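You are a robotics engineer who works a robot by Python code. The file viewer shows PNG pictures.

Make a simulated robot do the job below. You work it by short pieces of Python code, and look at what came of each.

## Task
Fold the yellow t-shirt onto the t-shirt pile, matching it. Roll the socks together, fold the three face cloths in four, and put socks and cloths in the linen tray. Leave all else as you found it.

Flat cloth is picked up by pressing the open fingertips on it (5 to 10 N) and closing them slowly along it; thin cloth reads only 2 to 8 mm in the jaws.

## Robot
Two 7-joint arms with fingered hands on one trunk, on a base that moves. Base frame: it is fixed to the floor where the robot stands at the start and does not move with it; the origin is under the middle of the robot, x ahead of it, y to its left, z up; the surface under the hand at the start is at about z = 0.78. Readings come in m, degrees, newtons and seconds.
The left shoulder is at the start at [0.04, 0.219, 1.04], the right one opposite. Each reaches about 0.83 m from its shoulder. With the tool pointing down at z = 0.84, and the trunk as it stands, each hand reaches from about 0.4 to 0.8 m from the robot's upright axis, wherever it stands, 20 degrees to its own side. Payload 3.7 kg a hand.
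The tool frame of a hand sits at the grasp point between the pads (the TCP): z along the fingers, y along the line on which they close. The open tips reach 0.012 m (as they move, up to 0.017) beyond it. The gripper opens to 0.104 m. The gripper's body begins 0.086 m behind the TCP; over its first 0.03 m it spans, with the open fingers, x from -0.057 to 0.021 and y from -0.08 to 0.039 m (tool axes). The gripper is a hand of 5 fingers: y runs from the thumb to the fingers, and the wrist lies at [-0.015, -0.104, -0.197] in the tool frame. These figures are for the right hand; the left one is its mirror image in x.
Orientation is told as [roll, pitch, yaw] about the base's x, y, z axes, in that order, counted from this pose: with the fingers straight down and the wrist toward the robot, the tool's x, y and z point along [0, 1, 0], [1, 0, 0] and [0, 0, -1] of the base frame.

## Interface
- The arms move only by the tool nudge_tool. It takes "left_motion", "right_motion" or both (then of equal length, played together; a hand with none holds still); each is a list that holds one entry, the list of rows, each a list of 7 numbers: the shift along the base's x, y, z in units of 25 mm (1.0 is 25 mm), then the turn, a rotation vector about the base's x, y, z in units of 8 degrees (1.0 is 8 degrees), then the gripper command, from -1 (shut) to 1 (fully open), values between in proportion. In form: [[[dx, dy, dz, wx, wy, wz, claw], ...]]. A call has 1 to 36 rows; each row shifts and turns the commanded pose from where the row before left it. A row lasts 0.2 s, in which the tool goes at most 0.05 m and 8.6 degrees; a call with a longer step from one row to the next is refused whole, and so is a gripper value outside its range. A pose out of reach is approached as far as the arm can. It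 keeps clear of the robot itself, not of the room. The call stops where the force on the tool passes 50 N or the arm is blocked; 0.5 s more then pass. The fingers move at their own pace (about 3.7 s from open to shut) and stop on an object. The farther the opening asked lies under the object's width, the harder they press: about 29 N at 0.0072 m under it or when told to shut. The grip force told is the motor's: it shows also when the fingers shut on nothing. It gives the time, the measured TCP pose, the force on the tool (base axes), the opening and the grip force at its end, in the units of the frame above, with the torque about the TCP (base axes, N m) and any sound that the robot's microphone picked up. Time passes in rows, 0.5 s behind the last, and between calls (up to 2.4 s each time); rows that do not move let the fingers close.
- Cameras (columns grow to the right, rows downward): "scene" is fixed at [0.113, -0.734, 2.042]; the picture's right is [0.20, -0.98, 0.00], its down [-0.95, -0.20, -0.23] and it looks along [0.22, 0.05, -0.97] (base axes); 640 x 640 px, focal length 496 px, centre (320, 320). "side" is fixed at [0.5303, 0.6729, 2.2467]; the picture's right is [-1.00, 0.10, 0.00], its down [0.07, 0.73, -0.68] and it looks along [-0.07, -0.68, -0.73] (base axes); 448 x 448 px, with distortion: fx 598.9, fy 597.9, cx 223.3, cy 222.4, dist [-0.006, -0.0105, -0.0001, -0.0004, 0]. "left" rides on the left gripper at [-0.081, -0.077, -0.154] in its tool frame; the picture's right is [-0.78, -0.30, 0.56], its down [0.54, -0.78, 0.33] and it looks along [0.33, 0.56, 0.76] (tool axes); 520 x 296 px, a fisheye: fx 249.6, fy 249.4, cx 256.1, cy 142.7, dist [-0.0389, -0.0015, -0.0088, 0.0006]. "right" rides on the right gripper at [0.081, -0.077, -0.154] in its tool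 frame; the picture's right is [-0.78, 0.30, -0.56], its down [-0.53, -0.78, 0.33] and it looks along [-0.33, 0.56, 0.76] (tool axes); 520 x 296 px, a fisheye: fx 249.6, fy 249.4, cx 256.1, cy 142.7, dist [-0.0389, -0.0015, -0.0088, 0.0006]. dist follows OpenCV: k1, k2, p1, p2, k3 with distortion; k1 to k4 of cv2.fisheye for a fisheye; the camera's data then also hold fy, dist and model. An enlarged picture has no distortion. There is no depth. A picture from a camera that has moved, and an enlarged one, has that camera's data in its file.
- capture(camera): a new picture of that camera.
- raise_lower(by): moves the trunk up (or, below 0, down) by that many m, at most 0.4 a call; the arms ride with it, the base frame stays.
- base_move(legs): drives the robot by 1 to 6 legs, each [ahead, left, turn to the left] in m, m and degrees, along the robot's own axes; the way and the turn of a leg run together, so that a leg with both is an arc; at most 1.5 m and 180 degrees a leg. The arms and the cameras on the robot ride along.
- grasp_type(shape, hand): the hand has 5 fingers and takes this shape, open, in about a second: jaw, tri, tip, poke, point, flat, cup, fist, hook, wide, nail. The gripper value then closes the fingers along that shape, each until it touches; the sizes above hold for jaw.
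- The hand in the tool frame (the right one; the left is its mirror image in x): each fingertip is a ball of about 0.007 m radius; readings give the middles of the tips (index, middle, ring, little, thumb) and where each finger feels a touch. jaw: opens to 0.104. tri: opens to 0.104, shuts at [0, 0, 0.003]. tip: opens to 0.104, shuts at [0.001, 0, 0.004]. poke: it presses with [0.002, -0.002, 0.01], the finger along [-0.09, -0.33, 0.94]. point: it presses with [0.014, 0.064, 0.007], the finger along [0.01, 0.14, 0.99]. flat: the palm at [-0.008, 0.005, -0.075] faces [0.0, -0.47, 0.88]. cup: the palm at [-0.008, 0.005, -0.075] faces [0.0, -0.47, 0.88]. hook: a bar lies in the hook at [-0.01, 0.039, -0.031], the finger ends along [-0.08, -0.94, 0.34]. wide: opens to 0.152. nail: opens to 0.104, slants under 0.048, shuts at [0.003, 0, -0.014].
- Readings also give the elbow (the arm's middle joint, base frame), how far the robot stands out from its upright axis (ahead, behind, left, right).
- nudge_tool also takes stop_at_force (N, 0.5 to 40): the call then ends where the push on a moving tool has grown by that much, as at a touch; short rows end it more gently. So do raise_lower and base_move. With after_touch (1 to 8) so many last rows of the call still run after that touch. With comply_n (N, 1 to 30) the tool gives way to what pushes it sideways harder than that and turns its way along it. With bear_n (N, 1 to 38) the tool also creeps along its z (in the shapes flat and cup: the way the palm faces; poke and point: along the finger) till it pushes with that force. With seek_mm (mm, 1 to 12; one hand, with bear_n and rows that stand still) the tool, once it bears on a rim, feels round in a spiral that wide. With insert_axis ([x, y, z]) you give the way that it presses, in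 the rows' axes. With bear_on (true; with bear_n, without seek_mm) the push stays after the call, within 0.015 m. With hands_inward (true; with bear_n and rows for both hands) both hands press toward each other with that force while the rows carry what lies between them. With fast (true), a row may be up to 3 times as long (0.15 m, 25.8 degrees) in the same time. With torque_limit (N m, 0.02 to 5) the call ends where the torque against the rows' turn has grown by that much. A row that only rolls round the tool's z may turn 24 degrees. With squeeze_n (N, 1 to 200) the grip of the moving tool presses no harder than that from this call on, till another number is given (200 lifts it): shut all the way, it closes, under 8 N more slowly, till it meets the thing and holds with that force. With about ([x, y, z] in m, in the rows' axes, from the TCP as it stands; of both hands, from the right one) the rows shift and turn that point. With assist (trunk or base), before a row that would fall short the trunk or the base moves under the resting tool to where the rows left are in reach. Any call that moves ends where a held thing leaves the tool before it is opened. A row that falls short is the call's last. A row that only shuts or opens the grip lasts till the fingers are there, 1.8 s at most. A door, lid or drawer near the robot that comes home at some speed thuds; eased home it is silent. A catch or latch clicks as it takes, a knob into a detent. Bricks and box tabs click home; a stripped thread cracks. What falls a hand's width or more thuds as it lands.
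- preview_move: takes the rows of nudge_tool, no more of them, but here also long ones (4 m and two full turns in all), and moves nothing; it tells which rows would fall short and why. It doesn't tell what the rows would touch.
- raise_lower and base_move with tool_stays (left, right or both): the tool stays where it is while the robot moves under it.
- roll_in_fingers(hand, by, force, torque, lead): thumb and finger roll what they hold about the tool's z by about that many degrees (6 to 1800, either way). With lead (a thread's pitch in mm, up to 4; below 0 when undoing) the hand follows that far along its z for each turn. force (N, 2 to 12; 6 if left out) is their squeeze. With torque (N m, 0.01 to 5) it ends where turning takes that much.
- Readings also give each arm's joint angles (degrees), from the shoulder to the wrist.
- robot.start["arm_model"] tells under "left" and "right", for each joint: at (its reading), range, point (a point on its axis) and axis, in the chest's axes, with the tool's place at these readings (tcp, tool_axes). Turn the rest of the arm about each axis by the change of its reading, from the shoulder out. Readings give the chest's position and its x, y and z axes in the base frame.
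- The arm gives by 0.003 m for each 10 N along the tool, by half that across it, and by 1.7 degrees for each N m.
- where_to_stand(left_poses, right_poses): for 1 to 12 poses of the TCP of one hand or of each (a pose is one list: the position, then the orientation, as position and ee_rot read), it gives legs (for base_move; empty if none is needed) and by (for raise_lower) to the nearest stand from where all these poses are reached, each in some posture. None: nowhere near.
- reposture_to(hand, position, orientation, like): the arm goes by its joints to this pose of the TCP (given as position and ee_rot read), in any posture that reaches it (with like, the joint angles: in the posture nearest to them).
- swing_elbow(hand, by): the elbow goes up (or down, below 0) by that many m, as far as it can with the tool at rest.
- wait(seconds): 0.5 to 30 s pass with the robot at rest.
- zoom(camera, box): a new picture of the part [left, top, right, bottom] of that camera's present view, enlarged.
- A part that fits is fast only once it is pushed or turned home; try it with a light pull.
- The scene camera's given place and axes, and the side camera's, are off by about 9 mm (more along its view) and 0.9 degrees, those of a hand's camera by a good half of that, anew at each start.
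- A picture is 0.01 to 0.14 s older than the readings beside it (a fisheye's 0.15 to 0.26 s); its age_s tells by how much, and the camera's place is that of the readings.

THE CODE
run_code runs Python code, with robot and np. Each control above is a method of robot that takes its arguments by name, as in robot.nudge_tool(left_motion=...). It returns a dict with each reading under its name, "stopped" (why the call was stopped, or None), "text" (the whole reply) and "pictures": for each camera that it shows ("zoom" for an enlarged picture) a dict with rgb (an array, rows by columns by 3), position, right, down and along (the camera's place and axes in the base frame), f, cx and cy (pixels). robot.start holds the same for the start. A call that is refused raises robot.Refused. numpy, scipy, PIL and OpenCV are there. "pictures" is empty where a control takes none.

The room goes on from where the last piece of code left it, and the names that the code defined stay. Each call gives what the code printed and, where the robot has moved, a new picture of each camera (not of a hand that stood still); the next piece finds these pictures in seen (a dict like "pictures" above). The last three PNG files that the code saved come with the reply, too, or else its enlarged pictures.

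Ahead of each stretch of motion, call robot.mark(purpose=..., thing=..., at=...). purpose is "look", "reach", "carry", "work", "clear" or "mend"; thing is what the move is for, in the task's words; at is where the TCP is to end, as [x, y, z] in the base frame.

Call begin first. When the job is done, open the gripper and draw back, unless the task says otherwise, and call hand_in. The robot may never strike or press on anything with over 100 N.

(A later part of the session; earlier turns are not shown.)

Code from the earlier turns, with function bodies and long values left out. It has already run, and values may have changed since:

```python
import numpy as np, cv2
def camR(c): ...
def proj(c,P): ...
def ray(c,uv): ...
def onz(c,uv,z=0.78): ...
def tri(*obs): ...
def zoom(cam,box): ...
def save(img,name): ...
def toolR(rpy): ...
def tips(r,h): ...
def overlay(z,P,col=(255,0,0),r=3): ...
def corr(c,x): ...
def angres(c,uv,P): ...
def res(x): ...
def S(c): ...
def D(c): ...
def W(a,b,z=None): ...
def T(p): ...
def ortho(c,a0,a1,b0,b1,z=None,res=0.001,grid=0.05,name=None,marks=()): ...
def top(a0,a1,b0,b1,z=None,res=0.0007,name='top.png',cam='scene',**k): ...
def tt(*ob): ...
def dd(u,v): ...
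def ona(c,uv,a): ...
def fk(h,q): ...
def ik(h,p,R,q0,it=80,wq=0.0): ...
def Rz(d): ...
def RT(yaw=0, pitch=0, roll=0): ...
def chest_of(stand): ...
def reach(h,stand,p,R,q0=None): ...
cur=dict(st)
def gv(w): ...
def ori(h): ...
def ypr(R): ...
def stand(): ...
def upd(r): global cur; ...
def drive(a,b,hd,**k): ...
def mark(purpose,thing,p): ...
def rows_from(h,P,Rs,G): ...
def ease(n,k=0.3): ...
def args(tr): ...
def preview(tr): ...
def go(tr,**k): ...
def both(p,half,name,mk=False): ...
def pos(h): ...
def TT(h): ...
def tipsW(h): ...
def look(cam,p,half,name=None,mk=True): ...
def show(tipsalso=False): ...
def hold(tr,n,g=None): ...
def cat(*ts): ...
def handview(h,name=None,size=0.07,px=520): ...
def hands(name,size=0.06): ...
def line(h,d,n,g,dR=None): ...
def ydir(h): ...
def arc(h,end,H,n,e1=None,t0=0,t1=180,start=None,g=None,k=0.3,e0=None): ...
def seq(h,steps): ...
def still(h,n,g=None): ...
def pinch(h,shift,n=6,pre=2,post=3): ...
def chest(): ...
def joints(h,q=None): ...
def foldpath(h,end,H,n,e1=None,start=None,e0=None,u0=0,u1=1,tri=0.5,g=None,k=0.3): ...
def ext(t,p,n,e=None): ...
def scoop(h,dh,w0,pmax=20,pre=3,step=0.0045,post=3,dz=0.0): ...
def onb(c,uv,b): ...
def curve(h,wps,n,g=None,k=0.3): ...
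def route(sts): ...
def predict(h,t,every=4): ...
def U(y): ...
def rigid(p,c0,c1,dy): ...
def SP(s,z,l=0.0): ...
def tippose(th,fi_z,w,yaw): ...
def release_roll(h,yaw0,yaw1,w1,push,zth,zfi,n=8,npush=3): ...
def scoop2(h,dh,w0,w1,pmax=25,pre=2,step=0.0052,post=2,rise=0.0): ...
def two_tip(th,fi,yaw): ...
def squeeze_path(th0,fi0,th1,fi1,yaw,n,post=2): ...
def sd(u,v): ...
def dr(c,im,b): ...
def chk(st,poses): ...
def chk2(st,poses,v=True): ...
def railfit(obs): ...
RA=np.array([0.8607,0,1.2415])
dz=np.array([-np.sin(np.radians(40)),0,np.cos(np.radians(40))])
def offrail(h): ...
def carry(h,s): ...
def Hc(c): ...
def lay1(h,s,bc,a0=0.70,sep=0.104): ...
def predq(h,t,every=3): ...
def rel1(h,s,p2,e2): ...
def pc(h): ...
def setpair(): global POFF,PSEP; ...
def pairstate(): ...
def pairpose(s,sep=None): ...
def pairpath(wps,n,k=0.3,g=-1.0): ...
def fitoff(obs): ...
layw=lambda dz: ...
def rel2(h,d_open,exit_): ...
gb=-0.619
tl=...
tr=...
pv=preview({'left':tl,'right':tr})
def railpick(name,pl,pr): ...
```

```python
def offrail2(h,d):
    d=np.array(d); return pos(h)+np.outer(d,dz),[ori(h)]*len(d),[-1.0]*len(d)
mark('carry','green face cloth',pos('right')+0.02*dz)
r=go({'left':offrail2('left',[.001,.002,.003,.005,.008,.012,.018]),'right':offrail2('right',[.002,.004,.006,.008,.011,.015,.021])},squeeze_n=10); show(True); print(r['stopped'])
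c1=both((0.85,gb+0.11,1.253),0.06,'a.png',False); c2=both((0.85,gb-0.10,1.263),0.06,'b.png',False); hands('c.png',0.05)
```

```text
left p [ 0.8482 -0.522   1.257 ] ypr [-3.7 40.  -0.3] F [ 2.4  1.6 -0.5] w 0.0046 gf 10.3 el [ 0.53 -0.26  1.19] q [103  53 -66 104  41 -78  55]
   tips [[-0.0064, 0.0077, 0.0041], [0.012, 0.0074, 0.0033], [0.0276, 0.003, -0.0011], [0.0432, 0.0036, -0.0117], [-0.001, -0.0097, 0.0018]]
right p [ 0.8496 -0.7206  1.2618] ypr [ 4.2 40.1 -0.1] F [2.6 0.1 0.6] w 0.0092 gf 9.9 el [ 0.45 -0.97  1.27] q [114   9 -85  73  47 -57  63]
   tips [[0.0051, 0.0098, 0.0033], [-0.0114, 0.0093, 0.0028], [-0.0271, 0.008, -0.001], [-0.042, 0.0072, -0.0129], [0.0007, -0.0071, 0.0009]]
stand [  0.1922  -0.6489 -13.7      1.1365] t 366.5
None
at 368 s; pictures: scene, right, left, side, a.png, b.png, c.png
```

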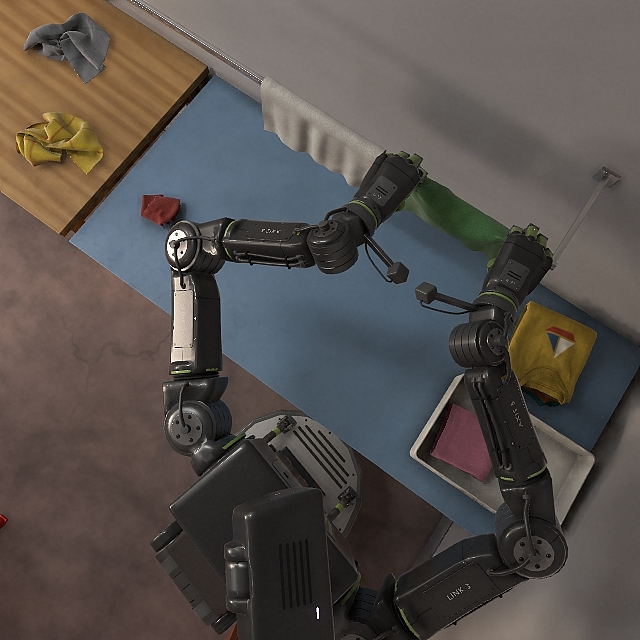

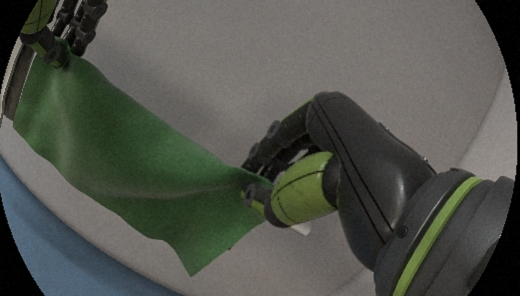

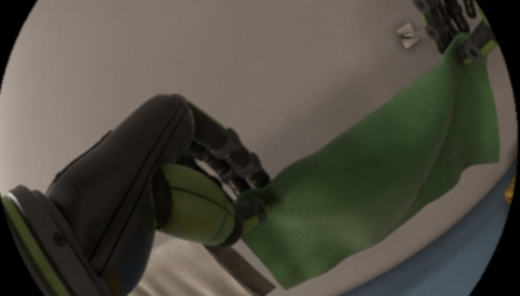

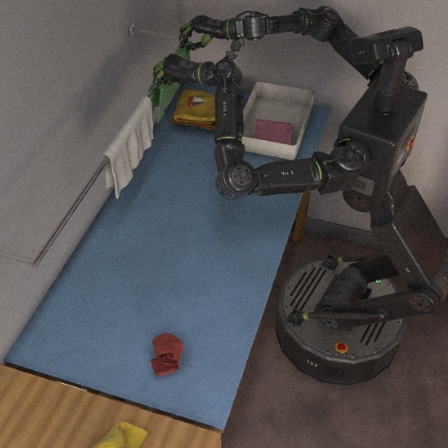

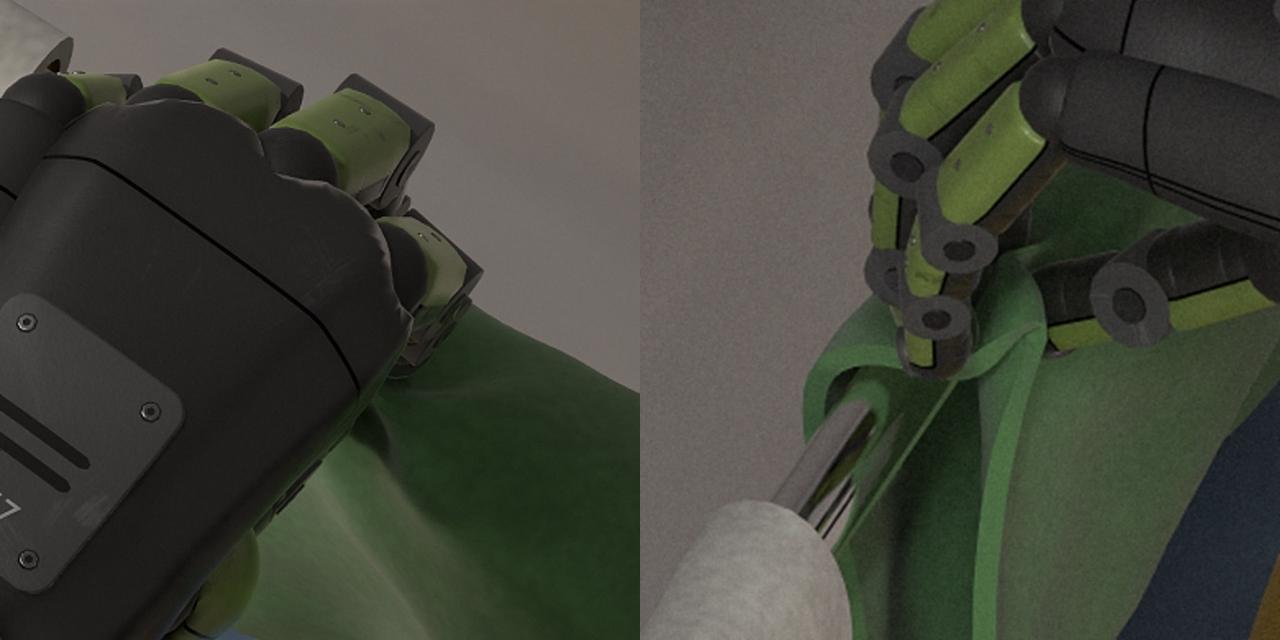

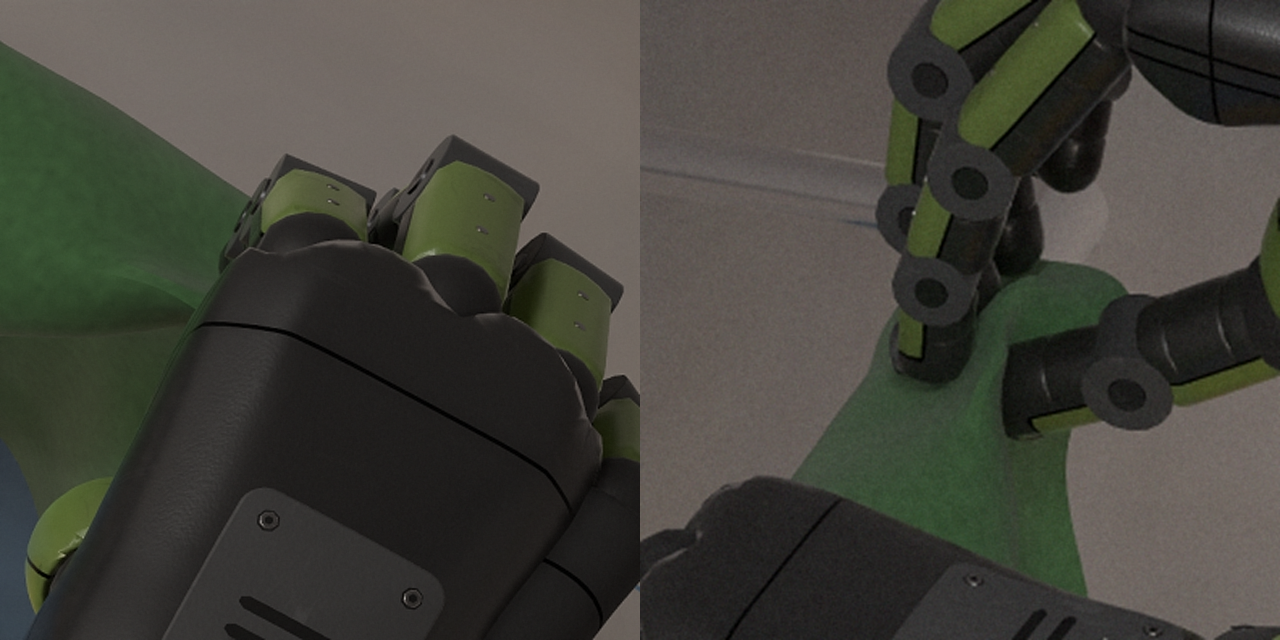

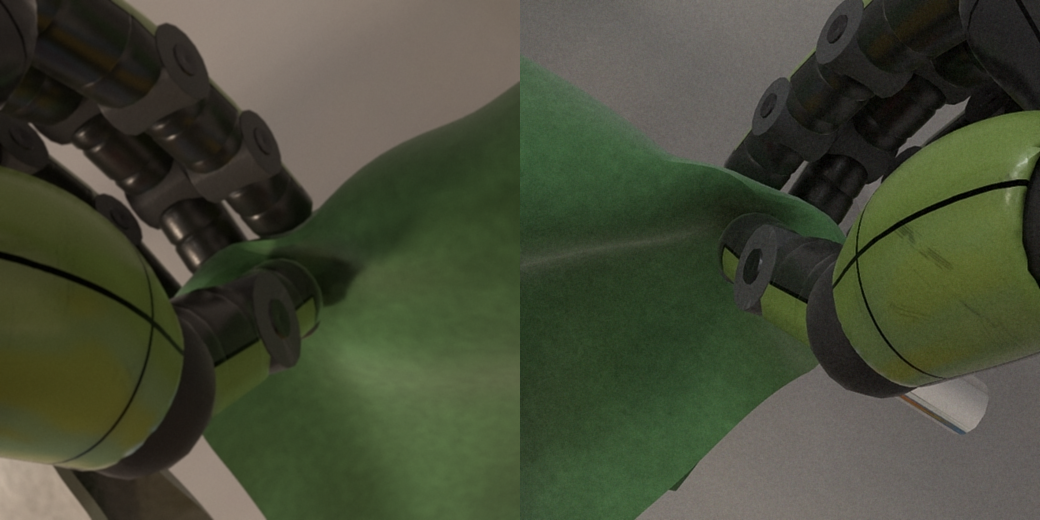

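```python
def ppose(a,b,z,rot,sep,pitch=40):
    return {h:(np.array([a,b,z])+s*sep/2*U(rot+90),(rot-4*s,pitch)) for h,s in(('left',1),('right',-1))}
def ppath(wps,n,g=-1.0):
    return {h:curve(h,[ppose(*w)[h] for w in wps],n,g=g) for h in('left','right')}
bnow=(pos('left')[1]+pos('right')[1])/2; sp=pos('left')[1]-pos('right')[1]
tr=ppath([(0.825,bnow,1.31,0,sp)],5)
r=go(tr,squeeze_n=12); show(True); print(r['stopped'])
c1=both((0.83,gb,1.26),0.16,'a.png',False); hands('c.png',0.06)
rot=-10; A0=np.array([0.735,-0.635]); u=U(rot)[:2]
def carry_w(A0,rot): return [(0.775,bnow,1.345,0,sp),(0.735,bnow,1.31,rot*.3,sp),(A0[0],A0[1],1.12,rot*.8,sp+.002),(A0[0],A0[1],0.95,rot,sp+.004)]
def lay_w(A0,rot,sep=0.208):
    u=U(rot)[:2]
    return [(*(A0-d*u),z,rot,sep,p) for d,z,p in[(0.008,0.915,40),(0.038,0.881,40),(0.078,0.845,40),(0.114,0.816,40),(0.134,0.801,38)]]
tr=ppath(carry_w(A0,rot)+lay_w(A0,rot),34)
pv=preview(tr); predq('left',tr['left'],4); predq('right',tr['right'],4)
```

```text
left p [ 0.8253 -0.5224  1.3103] ypr [-3.9 40.3  0. ] F [ 2.2  1.4 -0.4] w 0.0029 gf 11.6 el [ 0.54 -0.27  1.22] q [109  50 -63 102  45 -84  51]
   tips [[-0.0067, 0.0085, 0.0044], [0.012, 0.0074, 0.0033], [0.0276, 0.003, -0.0011], [0.0432, 0.0036, -0.0117], [-0.001, -0.0097, 0.0018]]
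right p [ 0.8257 -0.7202  1.31  ] ypr [ 4.3 40.1 -0.1] F [2.3 0.  0.6] w 0.0073 gf 12.2 el [ 0.44 -0.97  1.29] q [118   9 -81  73  52 -61  59]
   tips [[0.0051, 0.0098, 0.0033], [-0.0114, 0.0093, 0.0028], [-0.0271, 0.008, -0.001], [-0.042, 0.007, -0.0122], [0.0006, -0.0065, 0.0011]]
stand [  0.1922  -0.6488 -13.7      1.1365] t 369.1
None
every row is in reach
left fingertips at the last pose, as now bent (base frame): [[0.364, -0.717, 0.804], [0.373, -0.703, 0.804], [0.378, -0.687, 0.805], [0.382, -0.669, 0.813], [0.355, -0.704, 0.795]]
right fingertips at the last pose, as now bent (base frame): [[0.257, -0.881, 0.805], [0.248, -0.895, 0.806], [0.236, -0.907, 0.808], [0.222, -0.916, 0.816], [0.241, -0.877, 0.797]]
l 3 [ 0.794 -0.522  1.34 ] [113.  48. -62. 102.  48. -90.  50.] [ 0.54 -0.27  1.23] 0.000
l 7 [ 0.74  -0.522  1.306] [111.  55. -59. 117.  52. -93.  56.] [ 0.53 -0.25  1.21] 0.000
l 11 [ 0.744 -0.53   1.211] [ 99.  63. -62. 129.  45. -84.  63.] [ 0.51 -0.22  1.17] 0.000
l 15 [ 0.749 -0.536  1.108] [ 84.  69. -69. 137.  27. -74.  73.] [ 0.49 -0.2   1.13] 0.000
l 19 [ 0.752 -0.536  1.008] [ 69.  71. -78. 136.   4. -66.  84.] [ 0.48 -0.19  1.09] 0.000
l 23 [ 0.743 -0.531  0.911] [ 55.  69. -84. 131. -18. -62.  96.] [ 0.47 -0.19  1.06] 0.000
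l 27 [ 0.677 -0.519  0.845] [ 42.  70. -91. 134. -39. -69. 106.] [ 0.45 -0.18  1.04] 0.000
l 31 [ 0.63  -0.511  0.808] [ 35.  69. -96. 134. -50. -74. 110.] [ 0.44 -0.18  1.02] 0.000
l 33 [ 0.621 -0.509  0.801] [ 34.  69. -97. 134. -50. -75. 110.] [ 0.43 -0.18  1.02] 0.000
r 3 [ 0.795 -0.721  1.34 ] [122.  11. -79.  76.  55. -65.  58.] [ 0.44 -0.97  1.31] 0.000
r 7 [ 0.73  -0.72   1.311] [124.  17. -80.  95.  53. -76.  71.] [ 0.42 -1.    1.31] 0.000
r 11 [ 0.724 -0.728  1.219] [117.  19. -86. 108.  42. -81.  85.] [ 0.44 -1.02  1.28] 0.000
r 15 [ 0.721 -0.734  1.112] [108.  19. -96. 117.  28. -85.  96.] [ 0.46 -1.02  1.23] 0.000
r 19 [ 0.719 -0.735  1.011] [  98.   16. -105.  117.   14.  -89.  105.] [ 0.48 -1.01  1.17] 0.000
r 23 [ 0.708 -0.736  0.912] [  87.   13. -115.  114.    0.  -91.  113.] [ 0.48 -1.    1.11] 0.000
r 27 [ 0.641 -0.724  0.846] [  77.    9. -123.  117.   -9. -102.  118.] [ 0.48 -0.98  1.06] 0.000
r 31 [ 0.594 -0.716  0.808] [  71.    6. -128.  117.  -14. -109.  121.] [ 0.47 -0.96  1.02] 0.000
r 33 [ 0.585 -0.714  0.801] [  70.    6. -128.  118.  -13. -110.  121.] [ 0.47 -0.96  1.01] 0.000
at 370 s; pictures: scene, right, left, side, a.png, c.png
```

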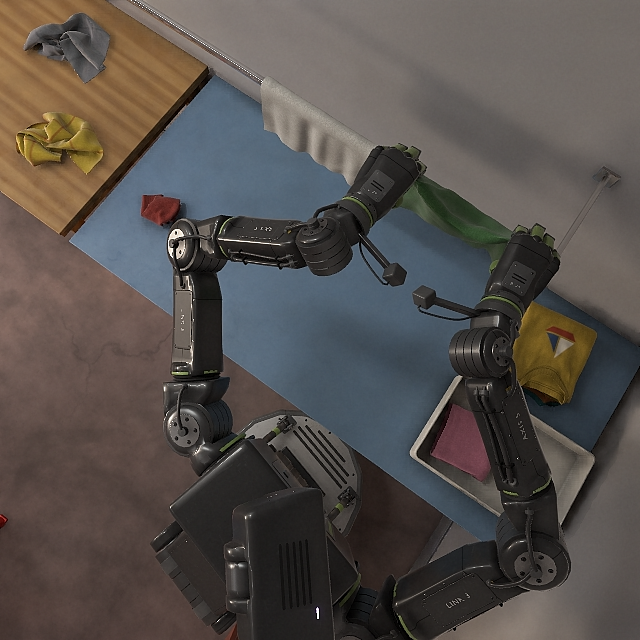

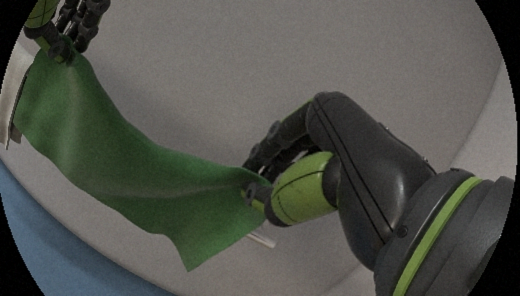

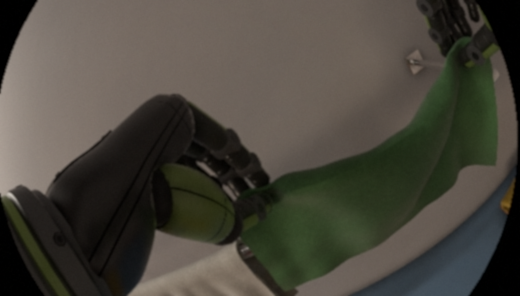

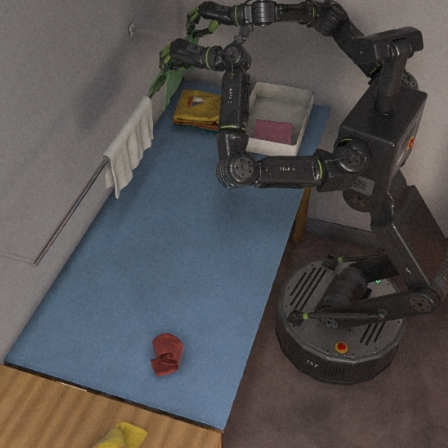

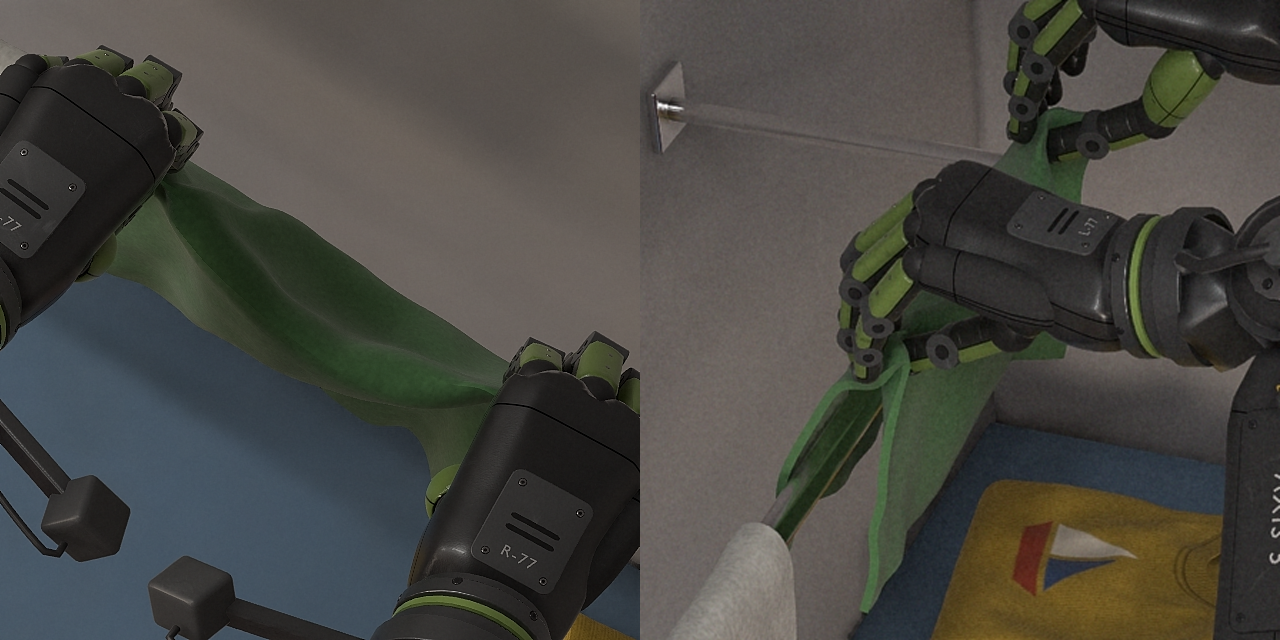

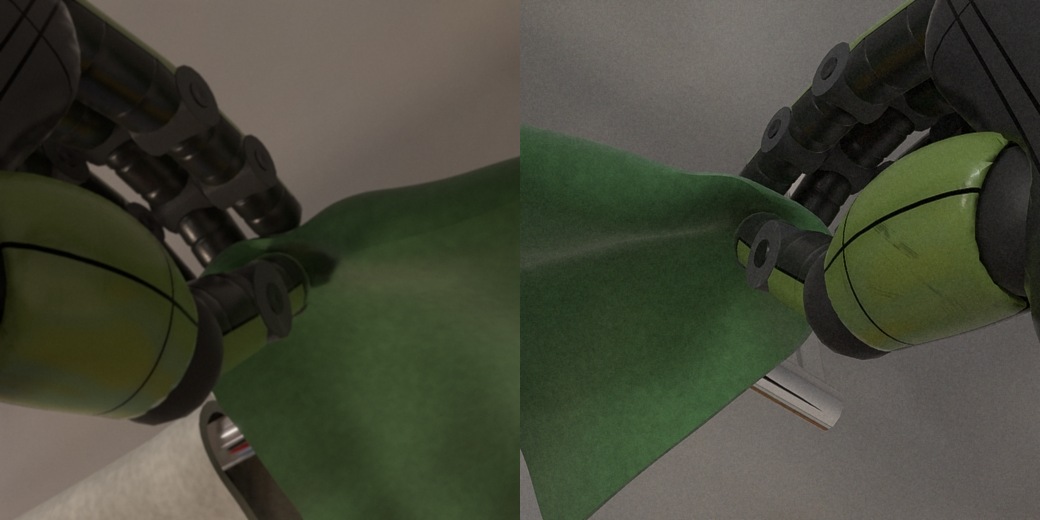

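```python
tr=ppath(carry_w(A0,rot),20)
mark('carry','green face cloth',tr['right'][0][-1])
r=go(tr,squeeze_n=14); show(False); print(r['stopped'])
c1=both((A0[0],A0[1],0.88),0.18,'a.png',False)
```

```text
left p [ 0.7527 -0.5359  0.9503] ypr [-14.1  39.5  -0. ] F [ 2.   1.2 -0.2] w 0.0 gf 13.6 el [ 0.46 -0.19  1.08] q [ 63  70 -84 133  -9 -63  92]
right p [ 0.7164 -0.7355  0.9501] ypr [-6.2 39.9  0. ] F [2.8 0.  0.9] w 0.0042 gf 14.2 el [ 0.47 -1.    1.14] q [  91   13 -112  114    6  -90  111]
stand [  0.1922  -0.6489 -13.7      1.141 ] t 375.1
None
at 375 s; pictures: scene, right, left, side, a.png
```

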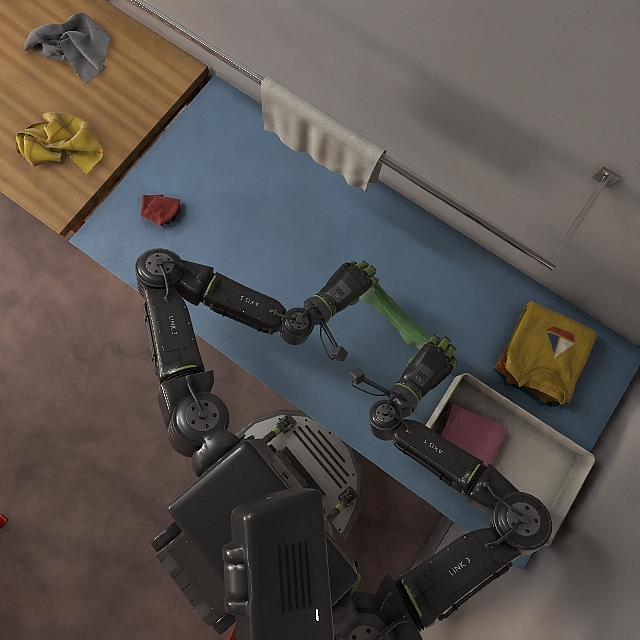

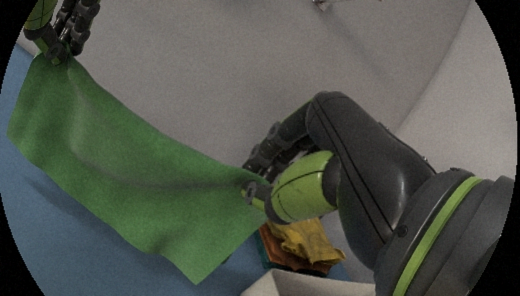

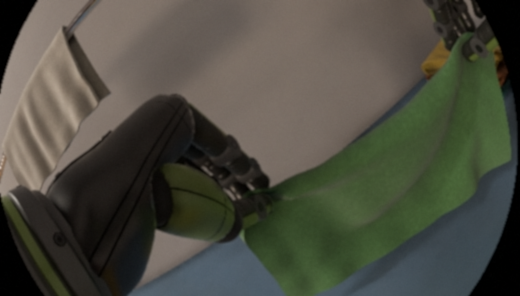

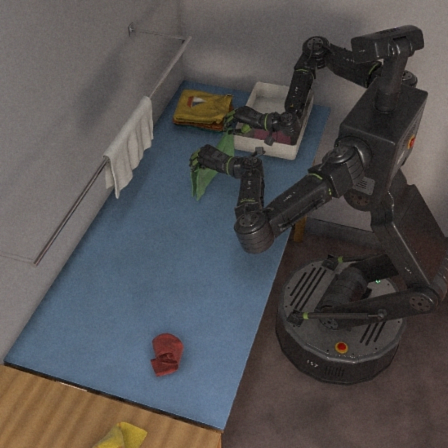

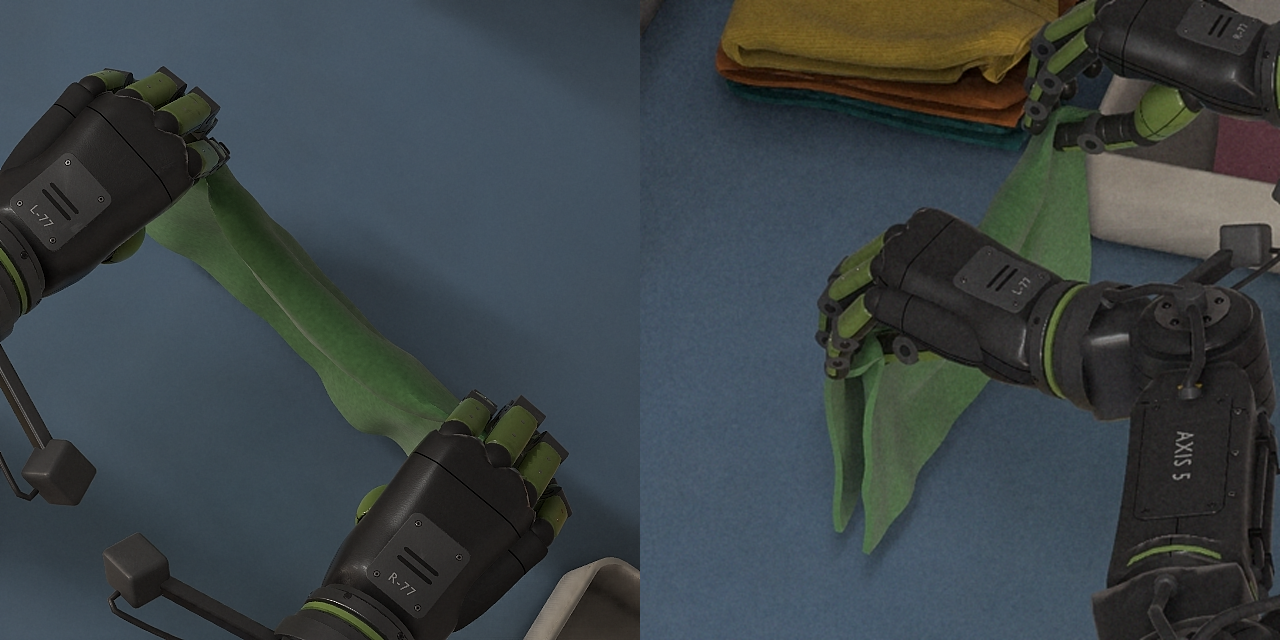

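```python
def lay_w(A0,rot,sep=0.206):
    u=U(rot)[:2]
    return [(*(A0-d*u),z,rot,sep,p) for d,z,p in[(0.010,0.924,40),(0.042,0.888,40),(0.084,0.848,40),(0.122,0.817,40),(0.142,0.802,37)]]
tr=ppath(lay_w(A0,rot),15)
pv=preview(tr)
if 'every row is in reach' in pv['text']:
    mark('work','green face cloth',tr['right'][0][-1])
    r=go(tr); show(False); print(r['stopped'])
    c1=both((0.66,-0.62,0.79),0.17,'a.png',False); top(0.52,0.80,-0.80,-0.44,z=0.79,res=0.0004,name='b.png')
```

```text
every row is in reach
left fingertips at the last pose, as now bent (base frame): [[0.357, -0.712, 0.803], [0.364, -0.697, 0.802], [0.371, -0.683, 0.806], [0.375, -0.665, 0.813], [0.348, -0.7, 0.794]]
right fingertips at the last pose, as now bent (base frame): [[0.252, -0.876, 0.806], [0.243, -0.889, 0.806], [0.232, -0.901, 0.809], [0.217, -0.91, 0.816], [0.236, -0.873, 0.798]]
left p [ 0.6133 -0.508   0.8021] ypr [-14.1  37.2   0.1] F [2.1 1.1 0.5] w 0.0 gf 13.9 el [ 0.42 -0.18  1.03] q [ 35  70 -98 135 -50 -75 110]
right p [ 0.577  -0.7116  0.8025] ypr [-6.3 37.2  0.4] F [ 3.  -0.   0.8] w 0.0042 gf 14.2 el [ 0.41 -0.99  0.95] q [  54   14 -113  119  -28 -104  102]
stand [  0.1922  -0.6489 -13.7      1.1368] t 379.4
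None
at 379 s; pictures: scene, right, left, side, a.png, b.png
```

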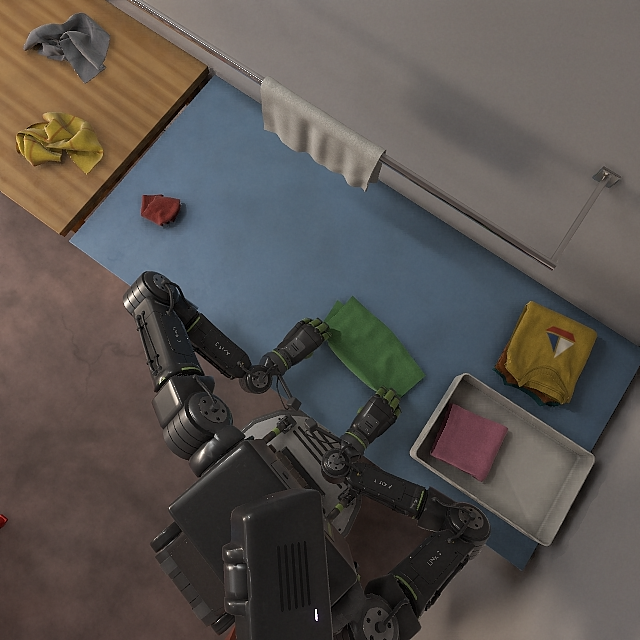

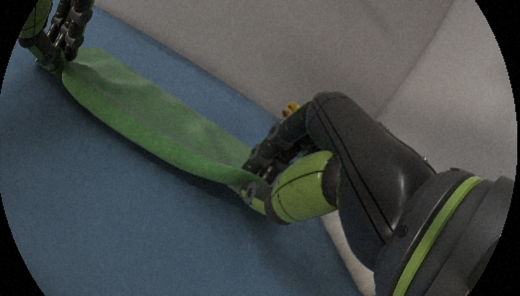

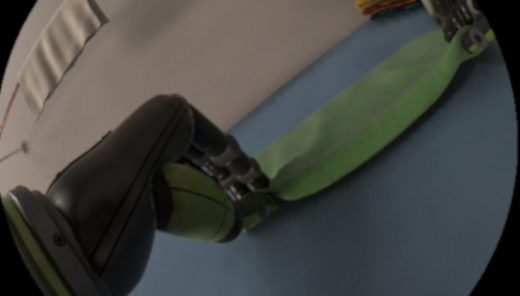

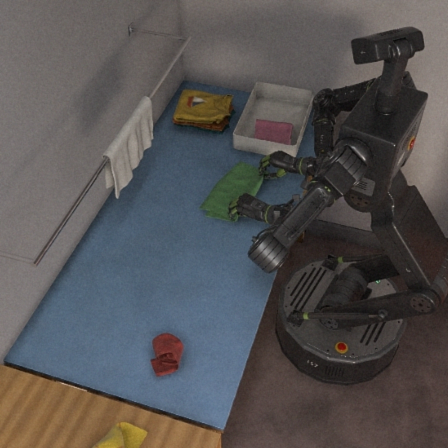

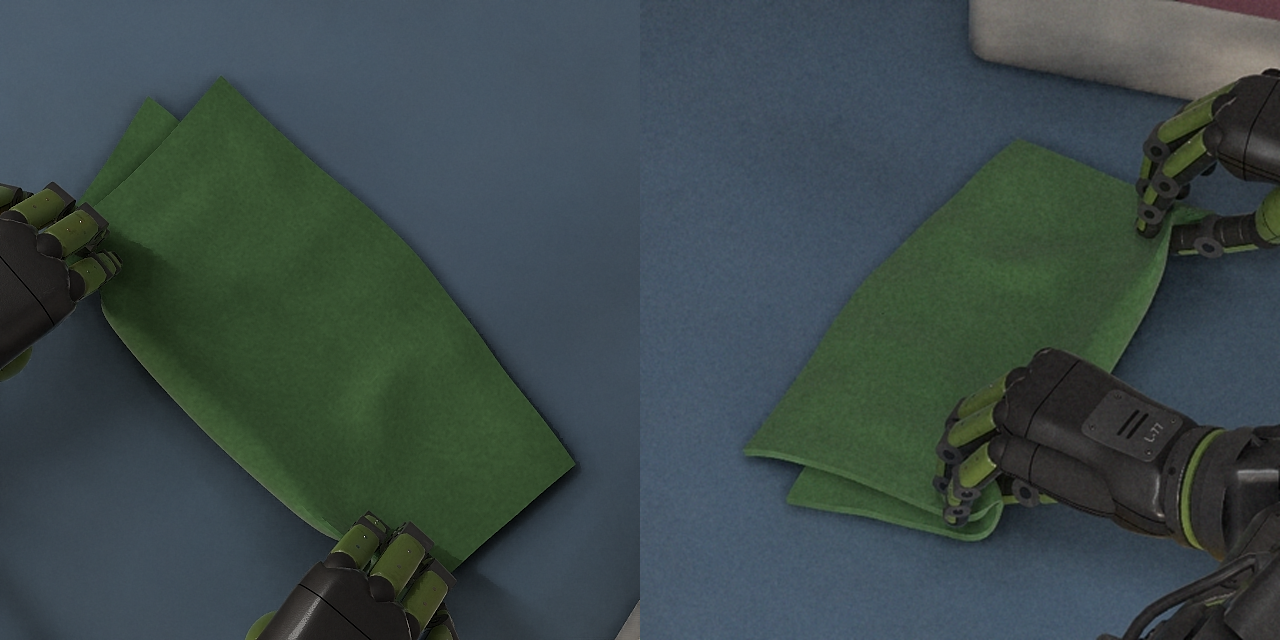

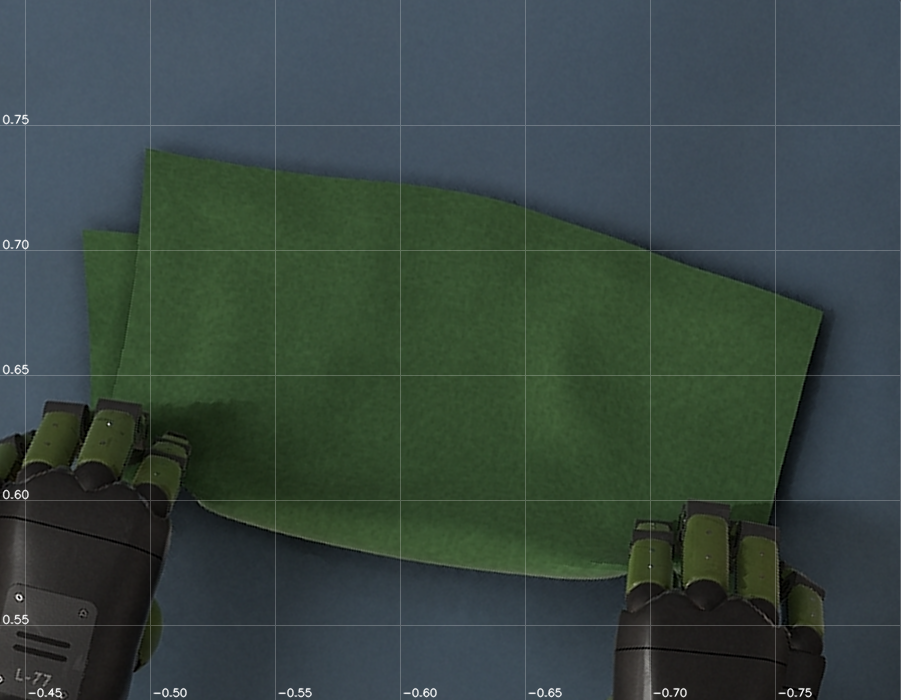

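```python
u=U(rot)[:2]
tr=ppath([(*(A0-0.16*u),0.806,rot,0.207,33),(*(A0-0.18*u),0.803,rot,0.208,28)],6)
pv=preview(tr); predq('left',tr['left'],6); predq('right',tr['right'],6)
if 'every row is in reach' in pv['text']:
    mark('mend','green face cloth',tr['right'][0][-1])
    r=go(tr); show(False); print(r['stopped'])
    c1=both((0.63,-0.62,0.79),0.17,'a.png',False); top(0.50,0.78,-0.80,-0.44,z=0.79,res=0.0004,name='b.png')
```

```text
every row is in reach
left fingertips at the last pose, as now bent (base frame): [[0.325, -0.69, 0.802], [0.332, -0.676, 0.802], [0.34, -0.662, 0.806], [0.344, -0.645, 0.815], [0.315, -0.678, 0.796]]
right fingertips at the last pose, as now bent (base frame): [[0.22, -0.856, 0.805], [0.211, -0.87, 0.804], [0.2, -0.882, 0.808], [0.186, -0.892, 0.817], [0.203, -0.853, 0.799]]
l 5 [ 0.576 -0.501  0.803] [ 34.  72. -98. 142. -41. -75. 105.] [ 0.42 -0.17  1.04] 0.004
r 5 [ 0.54  -0.706  0.803] [  53.   15. -110.  126.  -20. -108.   99.] [ 0.41 -0.99  0.94] 0.000
left p [ 0.5762 -0.5013  0.8039] ypr [-14.   28.2  -0. ] F [1.9 0.8 0.2] w 0.0 gf 13.9 el [ 0.41 -0.17  1.04] q [ 34  73 -98 143 -41 -76 105]
right p [ 0.5402 -0.7055  0.8025] ypr [-5.8 27.7 -0.2] F [ 3.  -0.1  0.8] w 0.0042 gf 14.0 el [ 0.4  -0.99  0.94] q [  53   14 -110  125  -19 -108   98]
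stand [  0.1922  -0.6489 -13.7      1.137 ] t 381.7
None
at 382 s; pictures: scene, right, left, side, a.png, b.png
```

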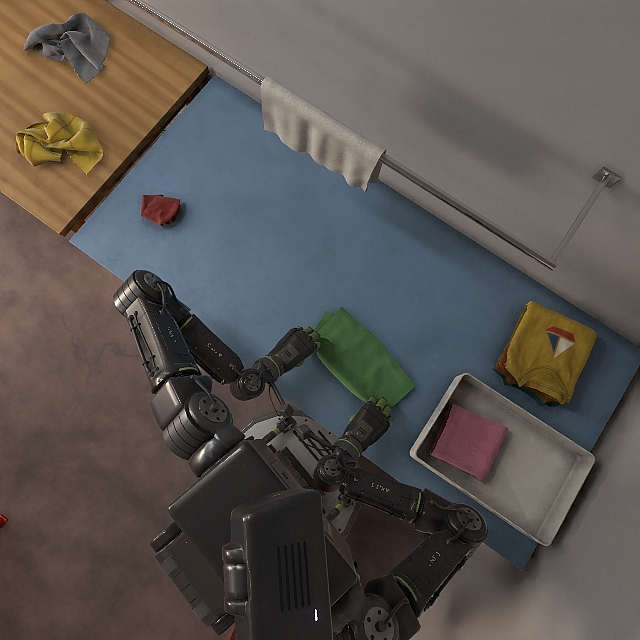

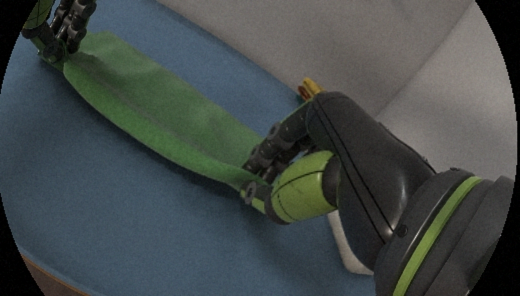

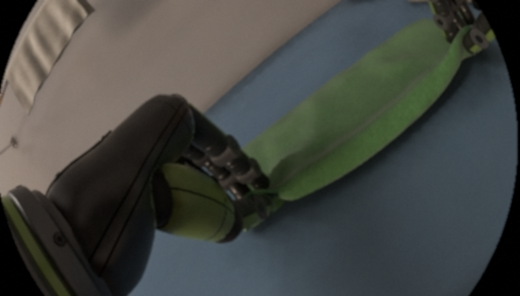

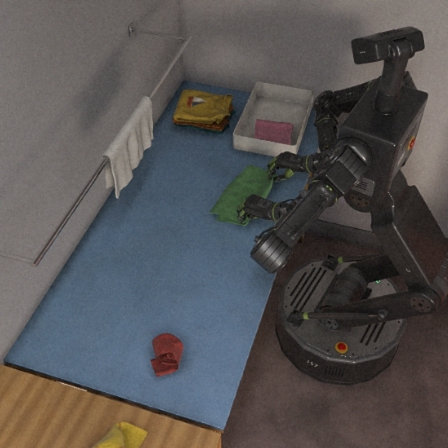

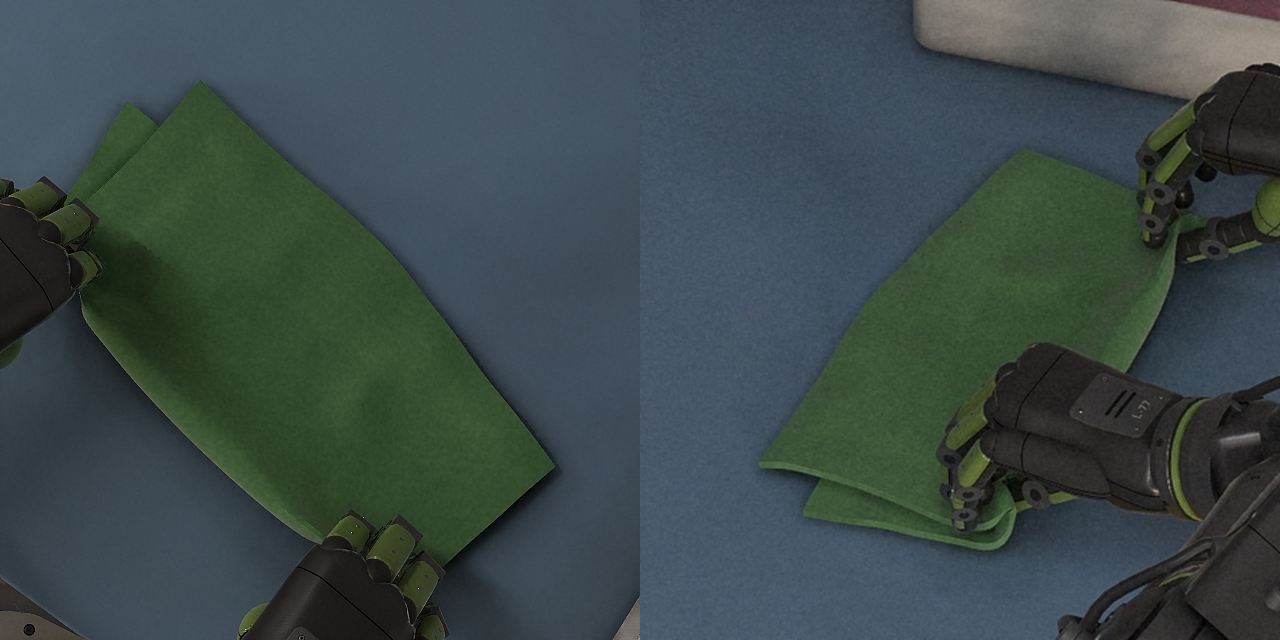

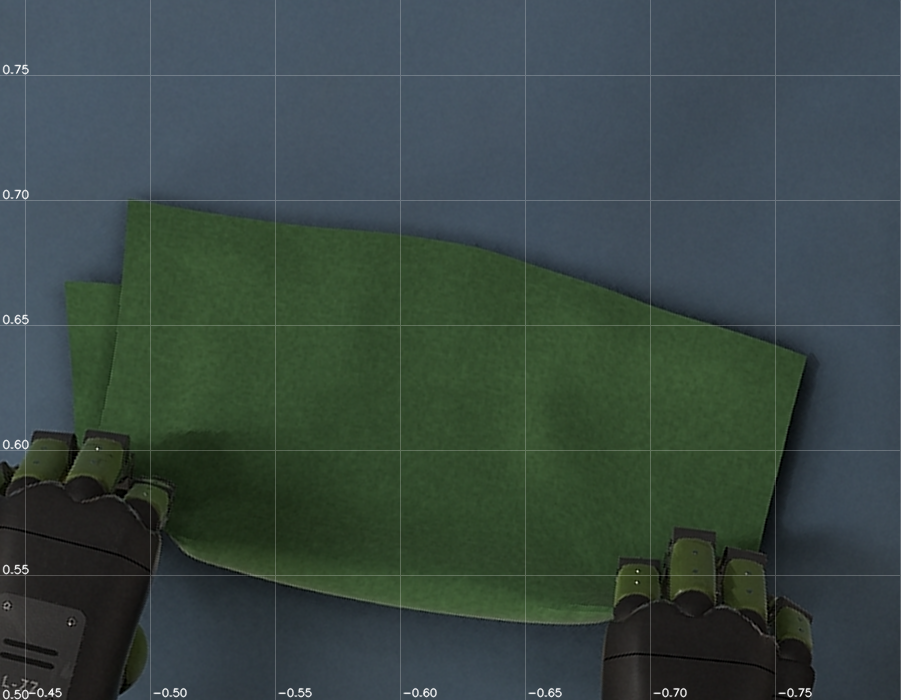

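```python
A1=A0+0.062*u
tr=ppath([(*(A0-0.15*u),0.85,rot,0.207,32),(*(A0-0.08*u),0.92,rot,0.206,38),(*(A0+0.0*u),0.955,rot,0.206,40),(*A1,0.95,rot,0.206,40)],15)
pv=preview(tr); predq('left',tr['left'],5); predq('right',tr['right'],5)
if 'every row is in reach' in pv['text']:
    mark('mend','green face cloth',tr['right'][0][-1])
    r=go(tr); show(False); print(r['stopped'])
    c1=both((0.81,-0.52,0.87),0.09,'a.png',False); c2=both((0.78,-0.76,0.87),0.09,'b.png',False)
    L=Hc(robot.capture(camera='left')['pictures']['left']); Rr=Hc(robot.capture(camera='right')['pictures']['right'])
    save(np.vstack([cv2.resize(L['rgb'],(1040,592),interpolation=cv2.INTER_CUBIC),cv2.resize(Rr['rgb'],(1040,592),interpolation=cv2.INTER_CUBIC)]),'c.png')
```

```text
left hand would fall short: row 2, 3, 4, 5, 6 (row 2: joint 4 at its end (1 is at the shoulder); short by 0.005 m and 0.0 degrees; another posture of the arm reaches the last pose; with assist the robot looks for a place from which the rows are in reach)
left fingertips at the last pose, as now bent (base frame): [[0.526, -0.824, 0.95], [0.533, -0.81, 0.949], [0.541, -0.795, 0.953], [0.543, -0.777, 0.96], [0.517, -0.813, 0.941]]
right fingertips at the last pose, as now bent (base frame): [[0.421, -0.989, 0.955], [0.413, -1.003, 0.954], [0.401, -1.015, 0.957], [0.386, -1.023, 0.964], [0.406, -0.986, 0.945]]
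l 4 [ 0.626 -0.511  0.875] [ 26.  74. -74. 142. -34. -67.  99.] [ 0.41 -0.17  1.04] 0.023
l 9 [ 0.726 -0.529  0.95 ] [ 30.  67. -48. 138.  -8. -63.  78.] [ 0.44 -0.19  1.02] 0.000
l 14 [ 0.814 -0.544  0.95 ] [ 39.  57. -49. 120.  -2. -55.  70.] [ 0.48 -0.22  1.  ] 0.000
r 4 [ 0.589 -0.714  0.874] [  61.   15. -103.  128.  -16. -107.   94.] [ 0.44 -1.    0.98] 0.000
r 9 [ 0.69  -0.732  0.949] [ 71.  18. -93. 119.  -7. -94.  90.] [ 0.45 -1.02  1.04] 0.000
r 14 [ 0.778 -0.747  0.95 ] [ 74.  17. -91. 102.  -3. -77.  89.] [ 0.46 -1.01  1.05] 0.000
at 382 s; pictures: scene, side
```

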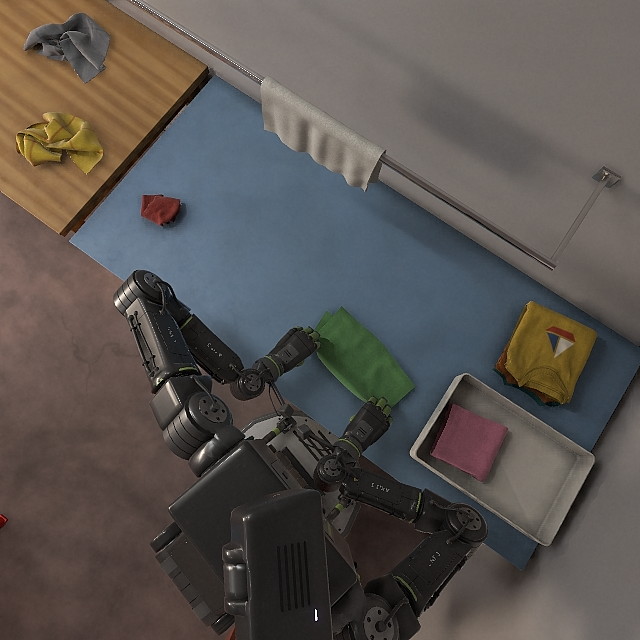

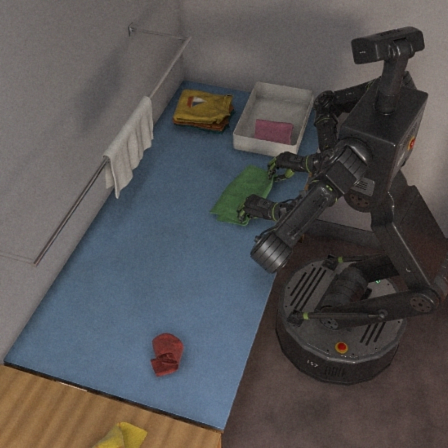

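```python
tr=ppath([(*(A0-0.14*u),0.838,rot,0.207,28),(*(A0-0.09*u),0.89,rot,0.206,30),(*(A0-0.035*u),0.942,rot,0.206,35),(*(A0+0.015*u),0.958,rot,0.206,39),(*A1,0.95,rot,0.206,40)],15)
pv=preview(tr); predq('left',tr['left'],3); predq('right',tr['right'],5)
def hview(name):
    L=Hc(robot.capture(camera='left')['pictures']['left']); Rr=Hc(robot.capture(camera='right')['pictures']['right'])
    save(np.vstack([cv2.resize(L['rgb'],(1040,592),interpolation=cv2.INTER_CUBIC),cv2.resize(Rr['rgb'],(1040,592),interpolation=cv2.INTER_CUBIC)]),name); return L,Rr
if 'every row is in reach' in pv['text']:
    mark('mend','green face cloth',tr['right'][0][-1])
    r=go(tr); show(False); print(r['stopped'])
    c1=both((0.81,-0.52,0.87),0.09,'a.png',False); c2=both((0.78,-0.76,0.87),0.09,'b.png',False)
    L,Rr=hview('c.png')
```

```text
left hand would fall short: row 4 (row 4: joint 4 at its end (1 is at the shoulder); short by 0.024 m and 0.0 degrees; another posture of the arm reaches the last pose; with assist the robot looks for a place from which the rows are in reach)
left fingertips at the last pose, as now bent (base frame): [[0.526, -0.824, 0.95], [0.533, -0.81, 0.949], [0.541, -0.795, 0.952], [0.543, -0.777, 0.96], [0.517, -0.812, 0.94]]
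right fingertips at the last pose, as now bent (base frame): [[0.421, -0.989, 0.955], [0.413, -1.002, 0.954], [0.401, -1.014, 0.957], [0.386, -1.023, 0.963], [0.406, -0.986, 0.945]]
l 2 [ 0.607 -0.507  0.83 ] [ 36.  73. -90. 142. -31. -71. 101.] [ 0.43 -0.17  1.05] 0.010
l 5 [ 0.658 -0.517  0.883] [ 38.  74. -73. 142. -13. -67.  90.] [ 0.43 -0.17  1.05] 0.009
l 8 [ 0.709 -0.526  0.936] [ 46.  72. -66. 140.  -3. -66.  84.] [ 0.45 -0.18  1.06] 0.000
l 11 [ 0.775 -0.537  0.958] [ 50.  66. -64. 129.  -3. -60.  81.] [ 0.47 -0.2   1.05] 0.000
l 14 [ 0.814 -0.544  0.95 ] [ 51.  61. -64. 120.  -3. -55.  80.] [ 0.49 -0.22  1.04] 0.000
r 4 [ 0.604 -0.717  0.864] [  61.   17.  -99.  125.   -8. -102.   93.] [ 0.43 -1.01  0.99] 0.000
r 9 [ 0.693 -0.732  0.947] [ 71.  18. -91. 118.  -2. -93.  88.] [ 0.45 -1.02  1.04] 0.000
r 14 [ 0.778 -0.747  0.95 ] [ 73.  17. -90. 102.  -4. -77.  89.] [ 0.46 -1.01  1.05] 0.000
at 382 s; pictures: scene, side
```

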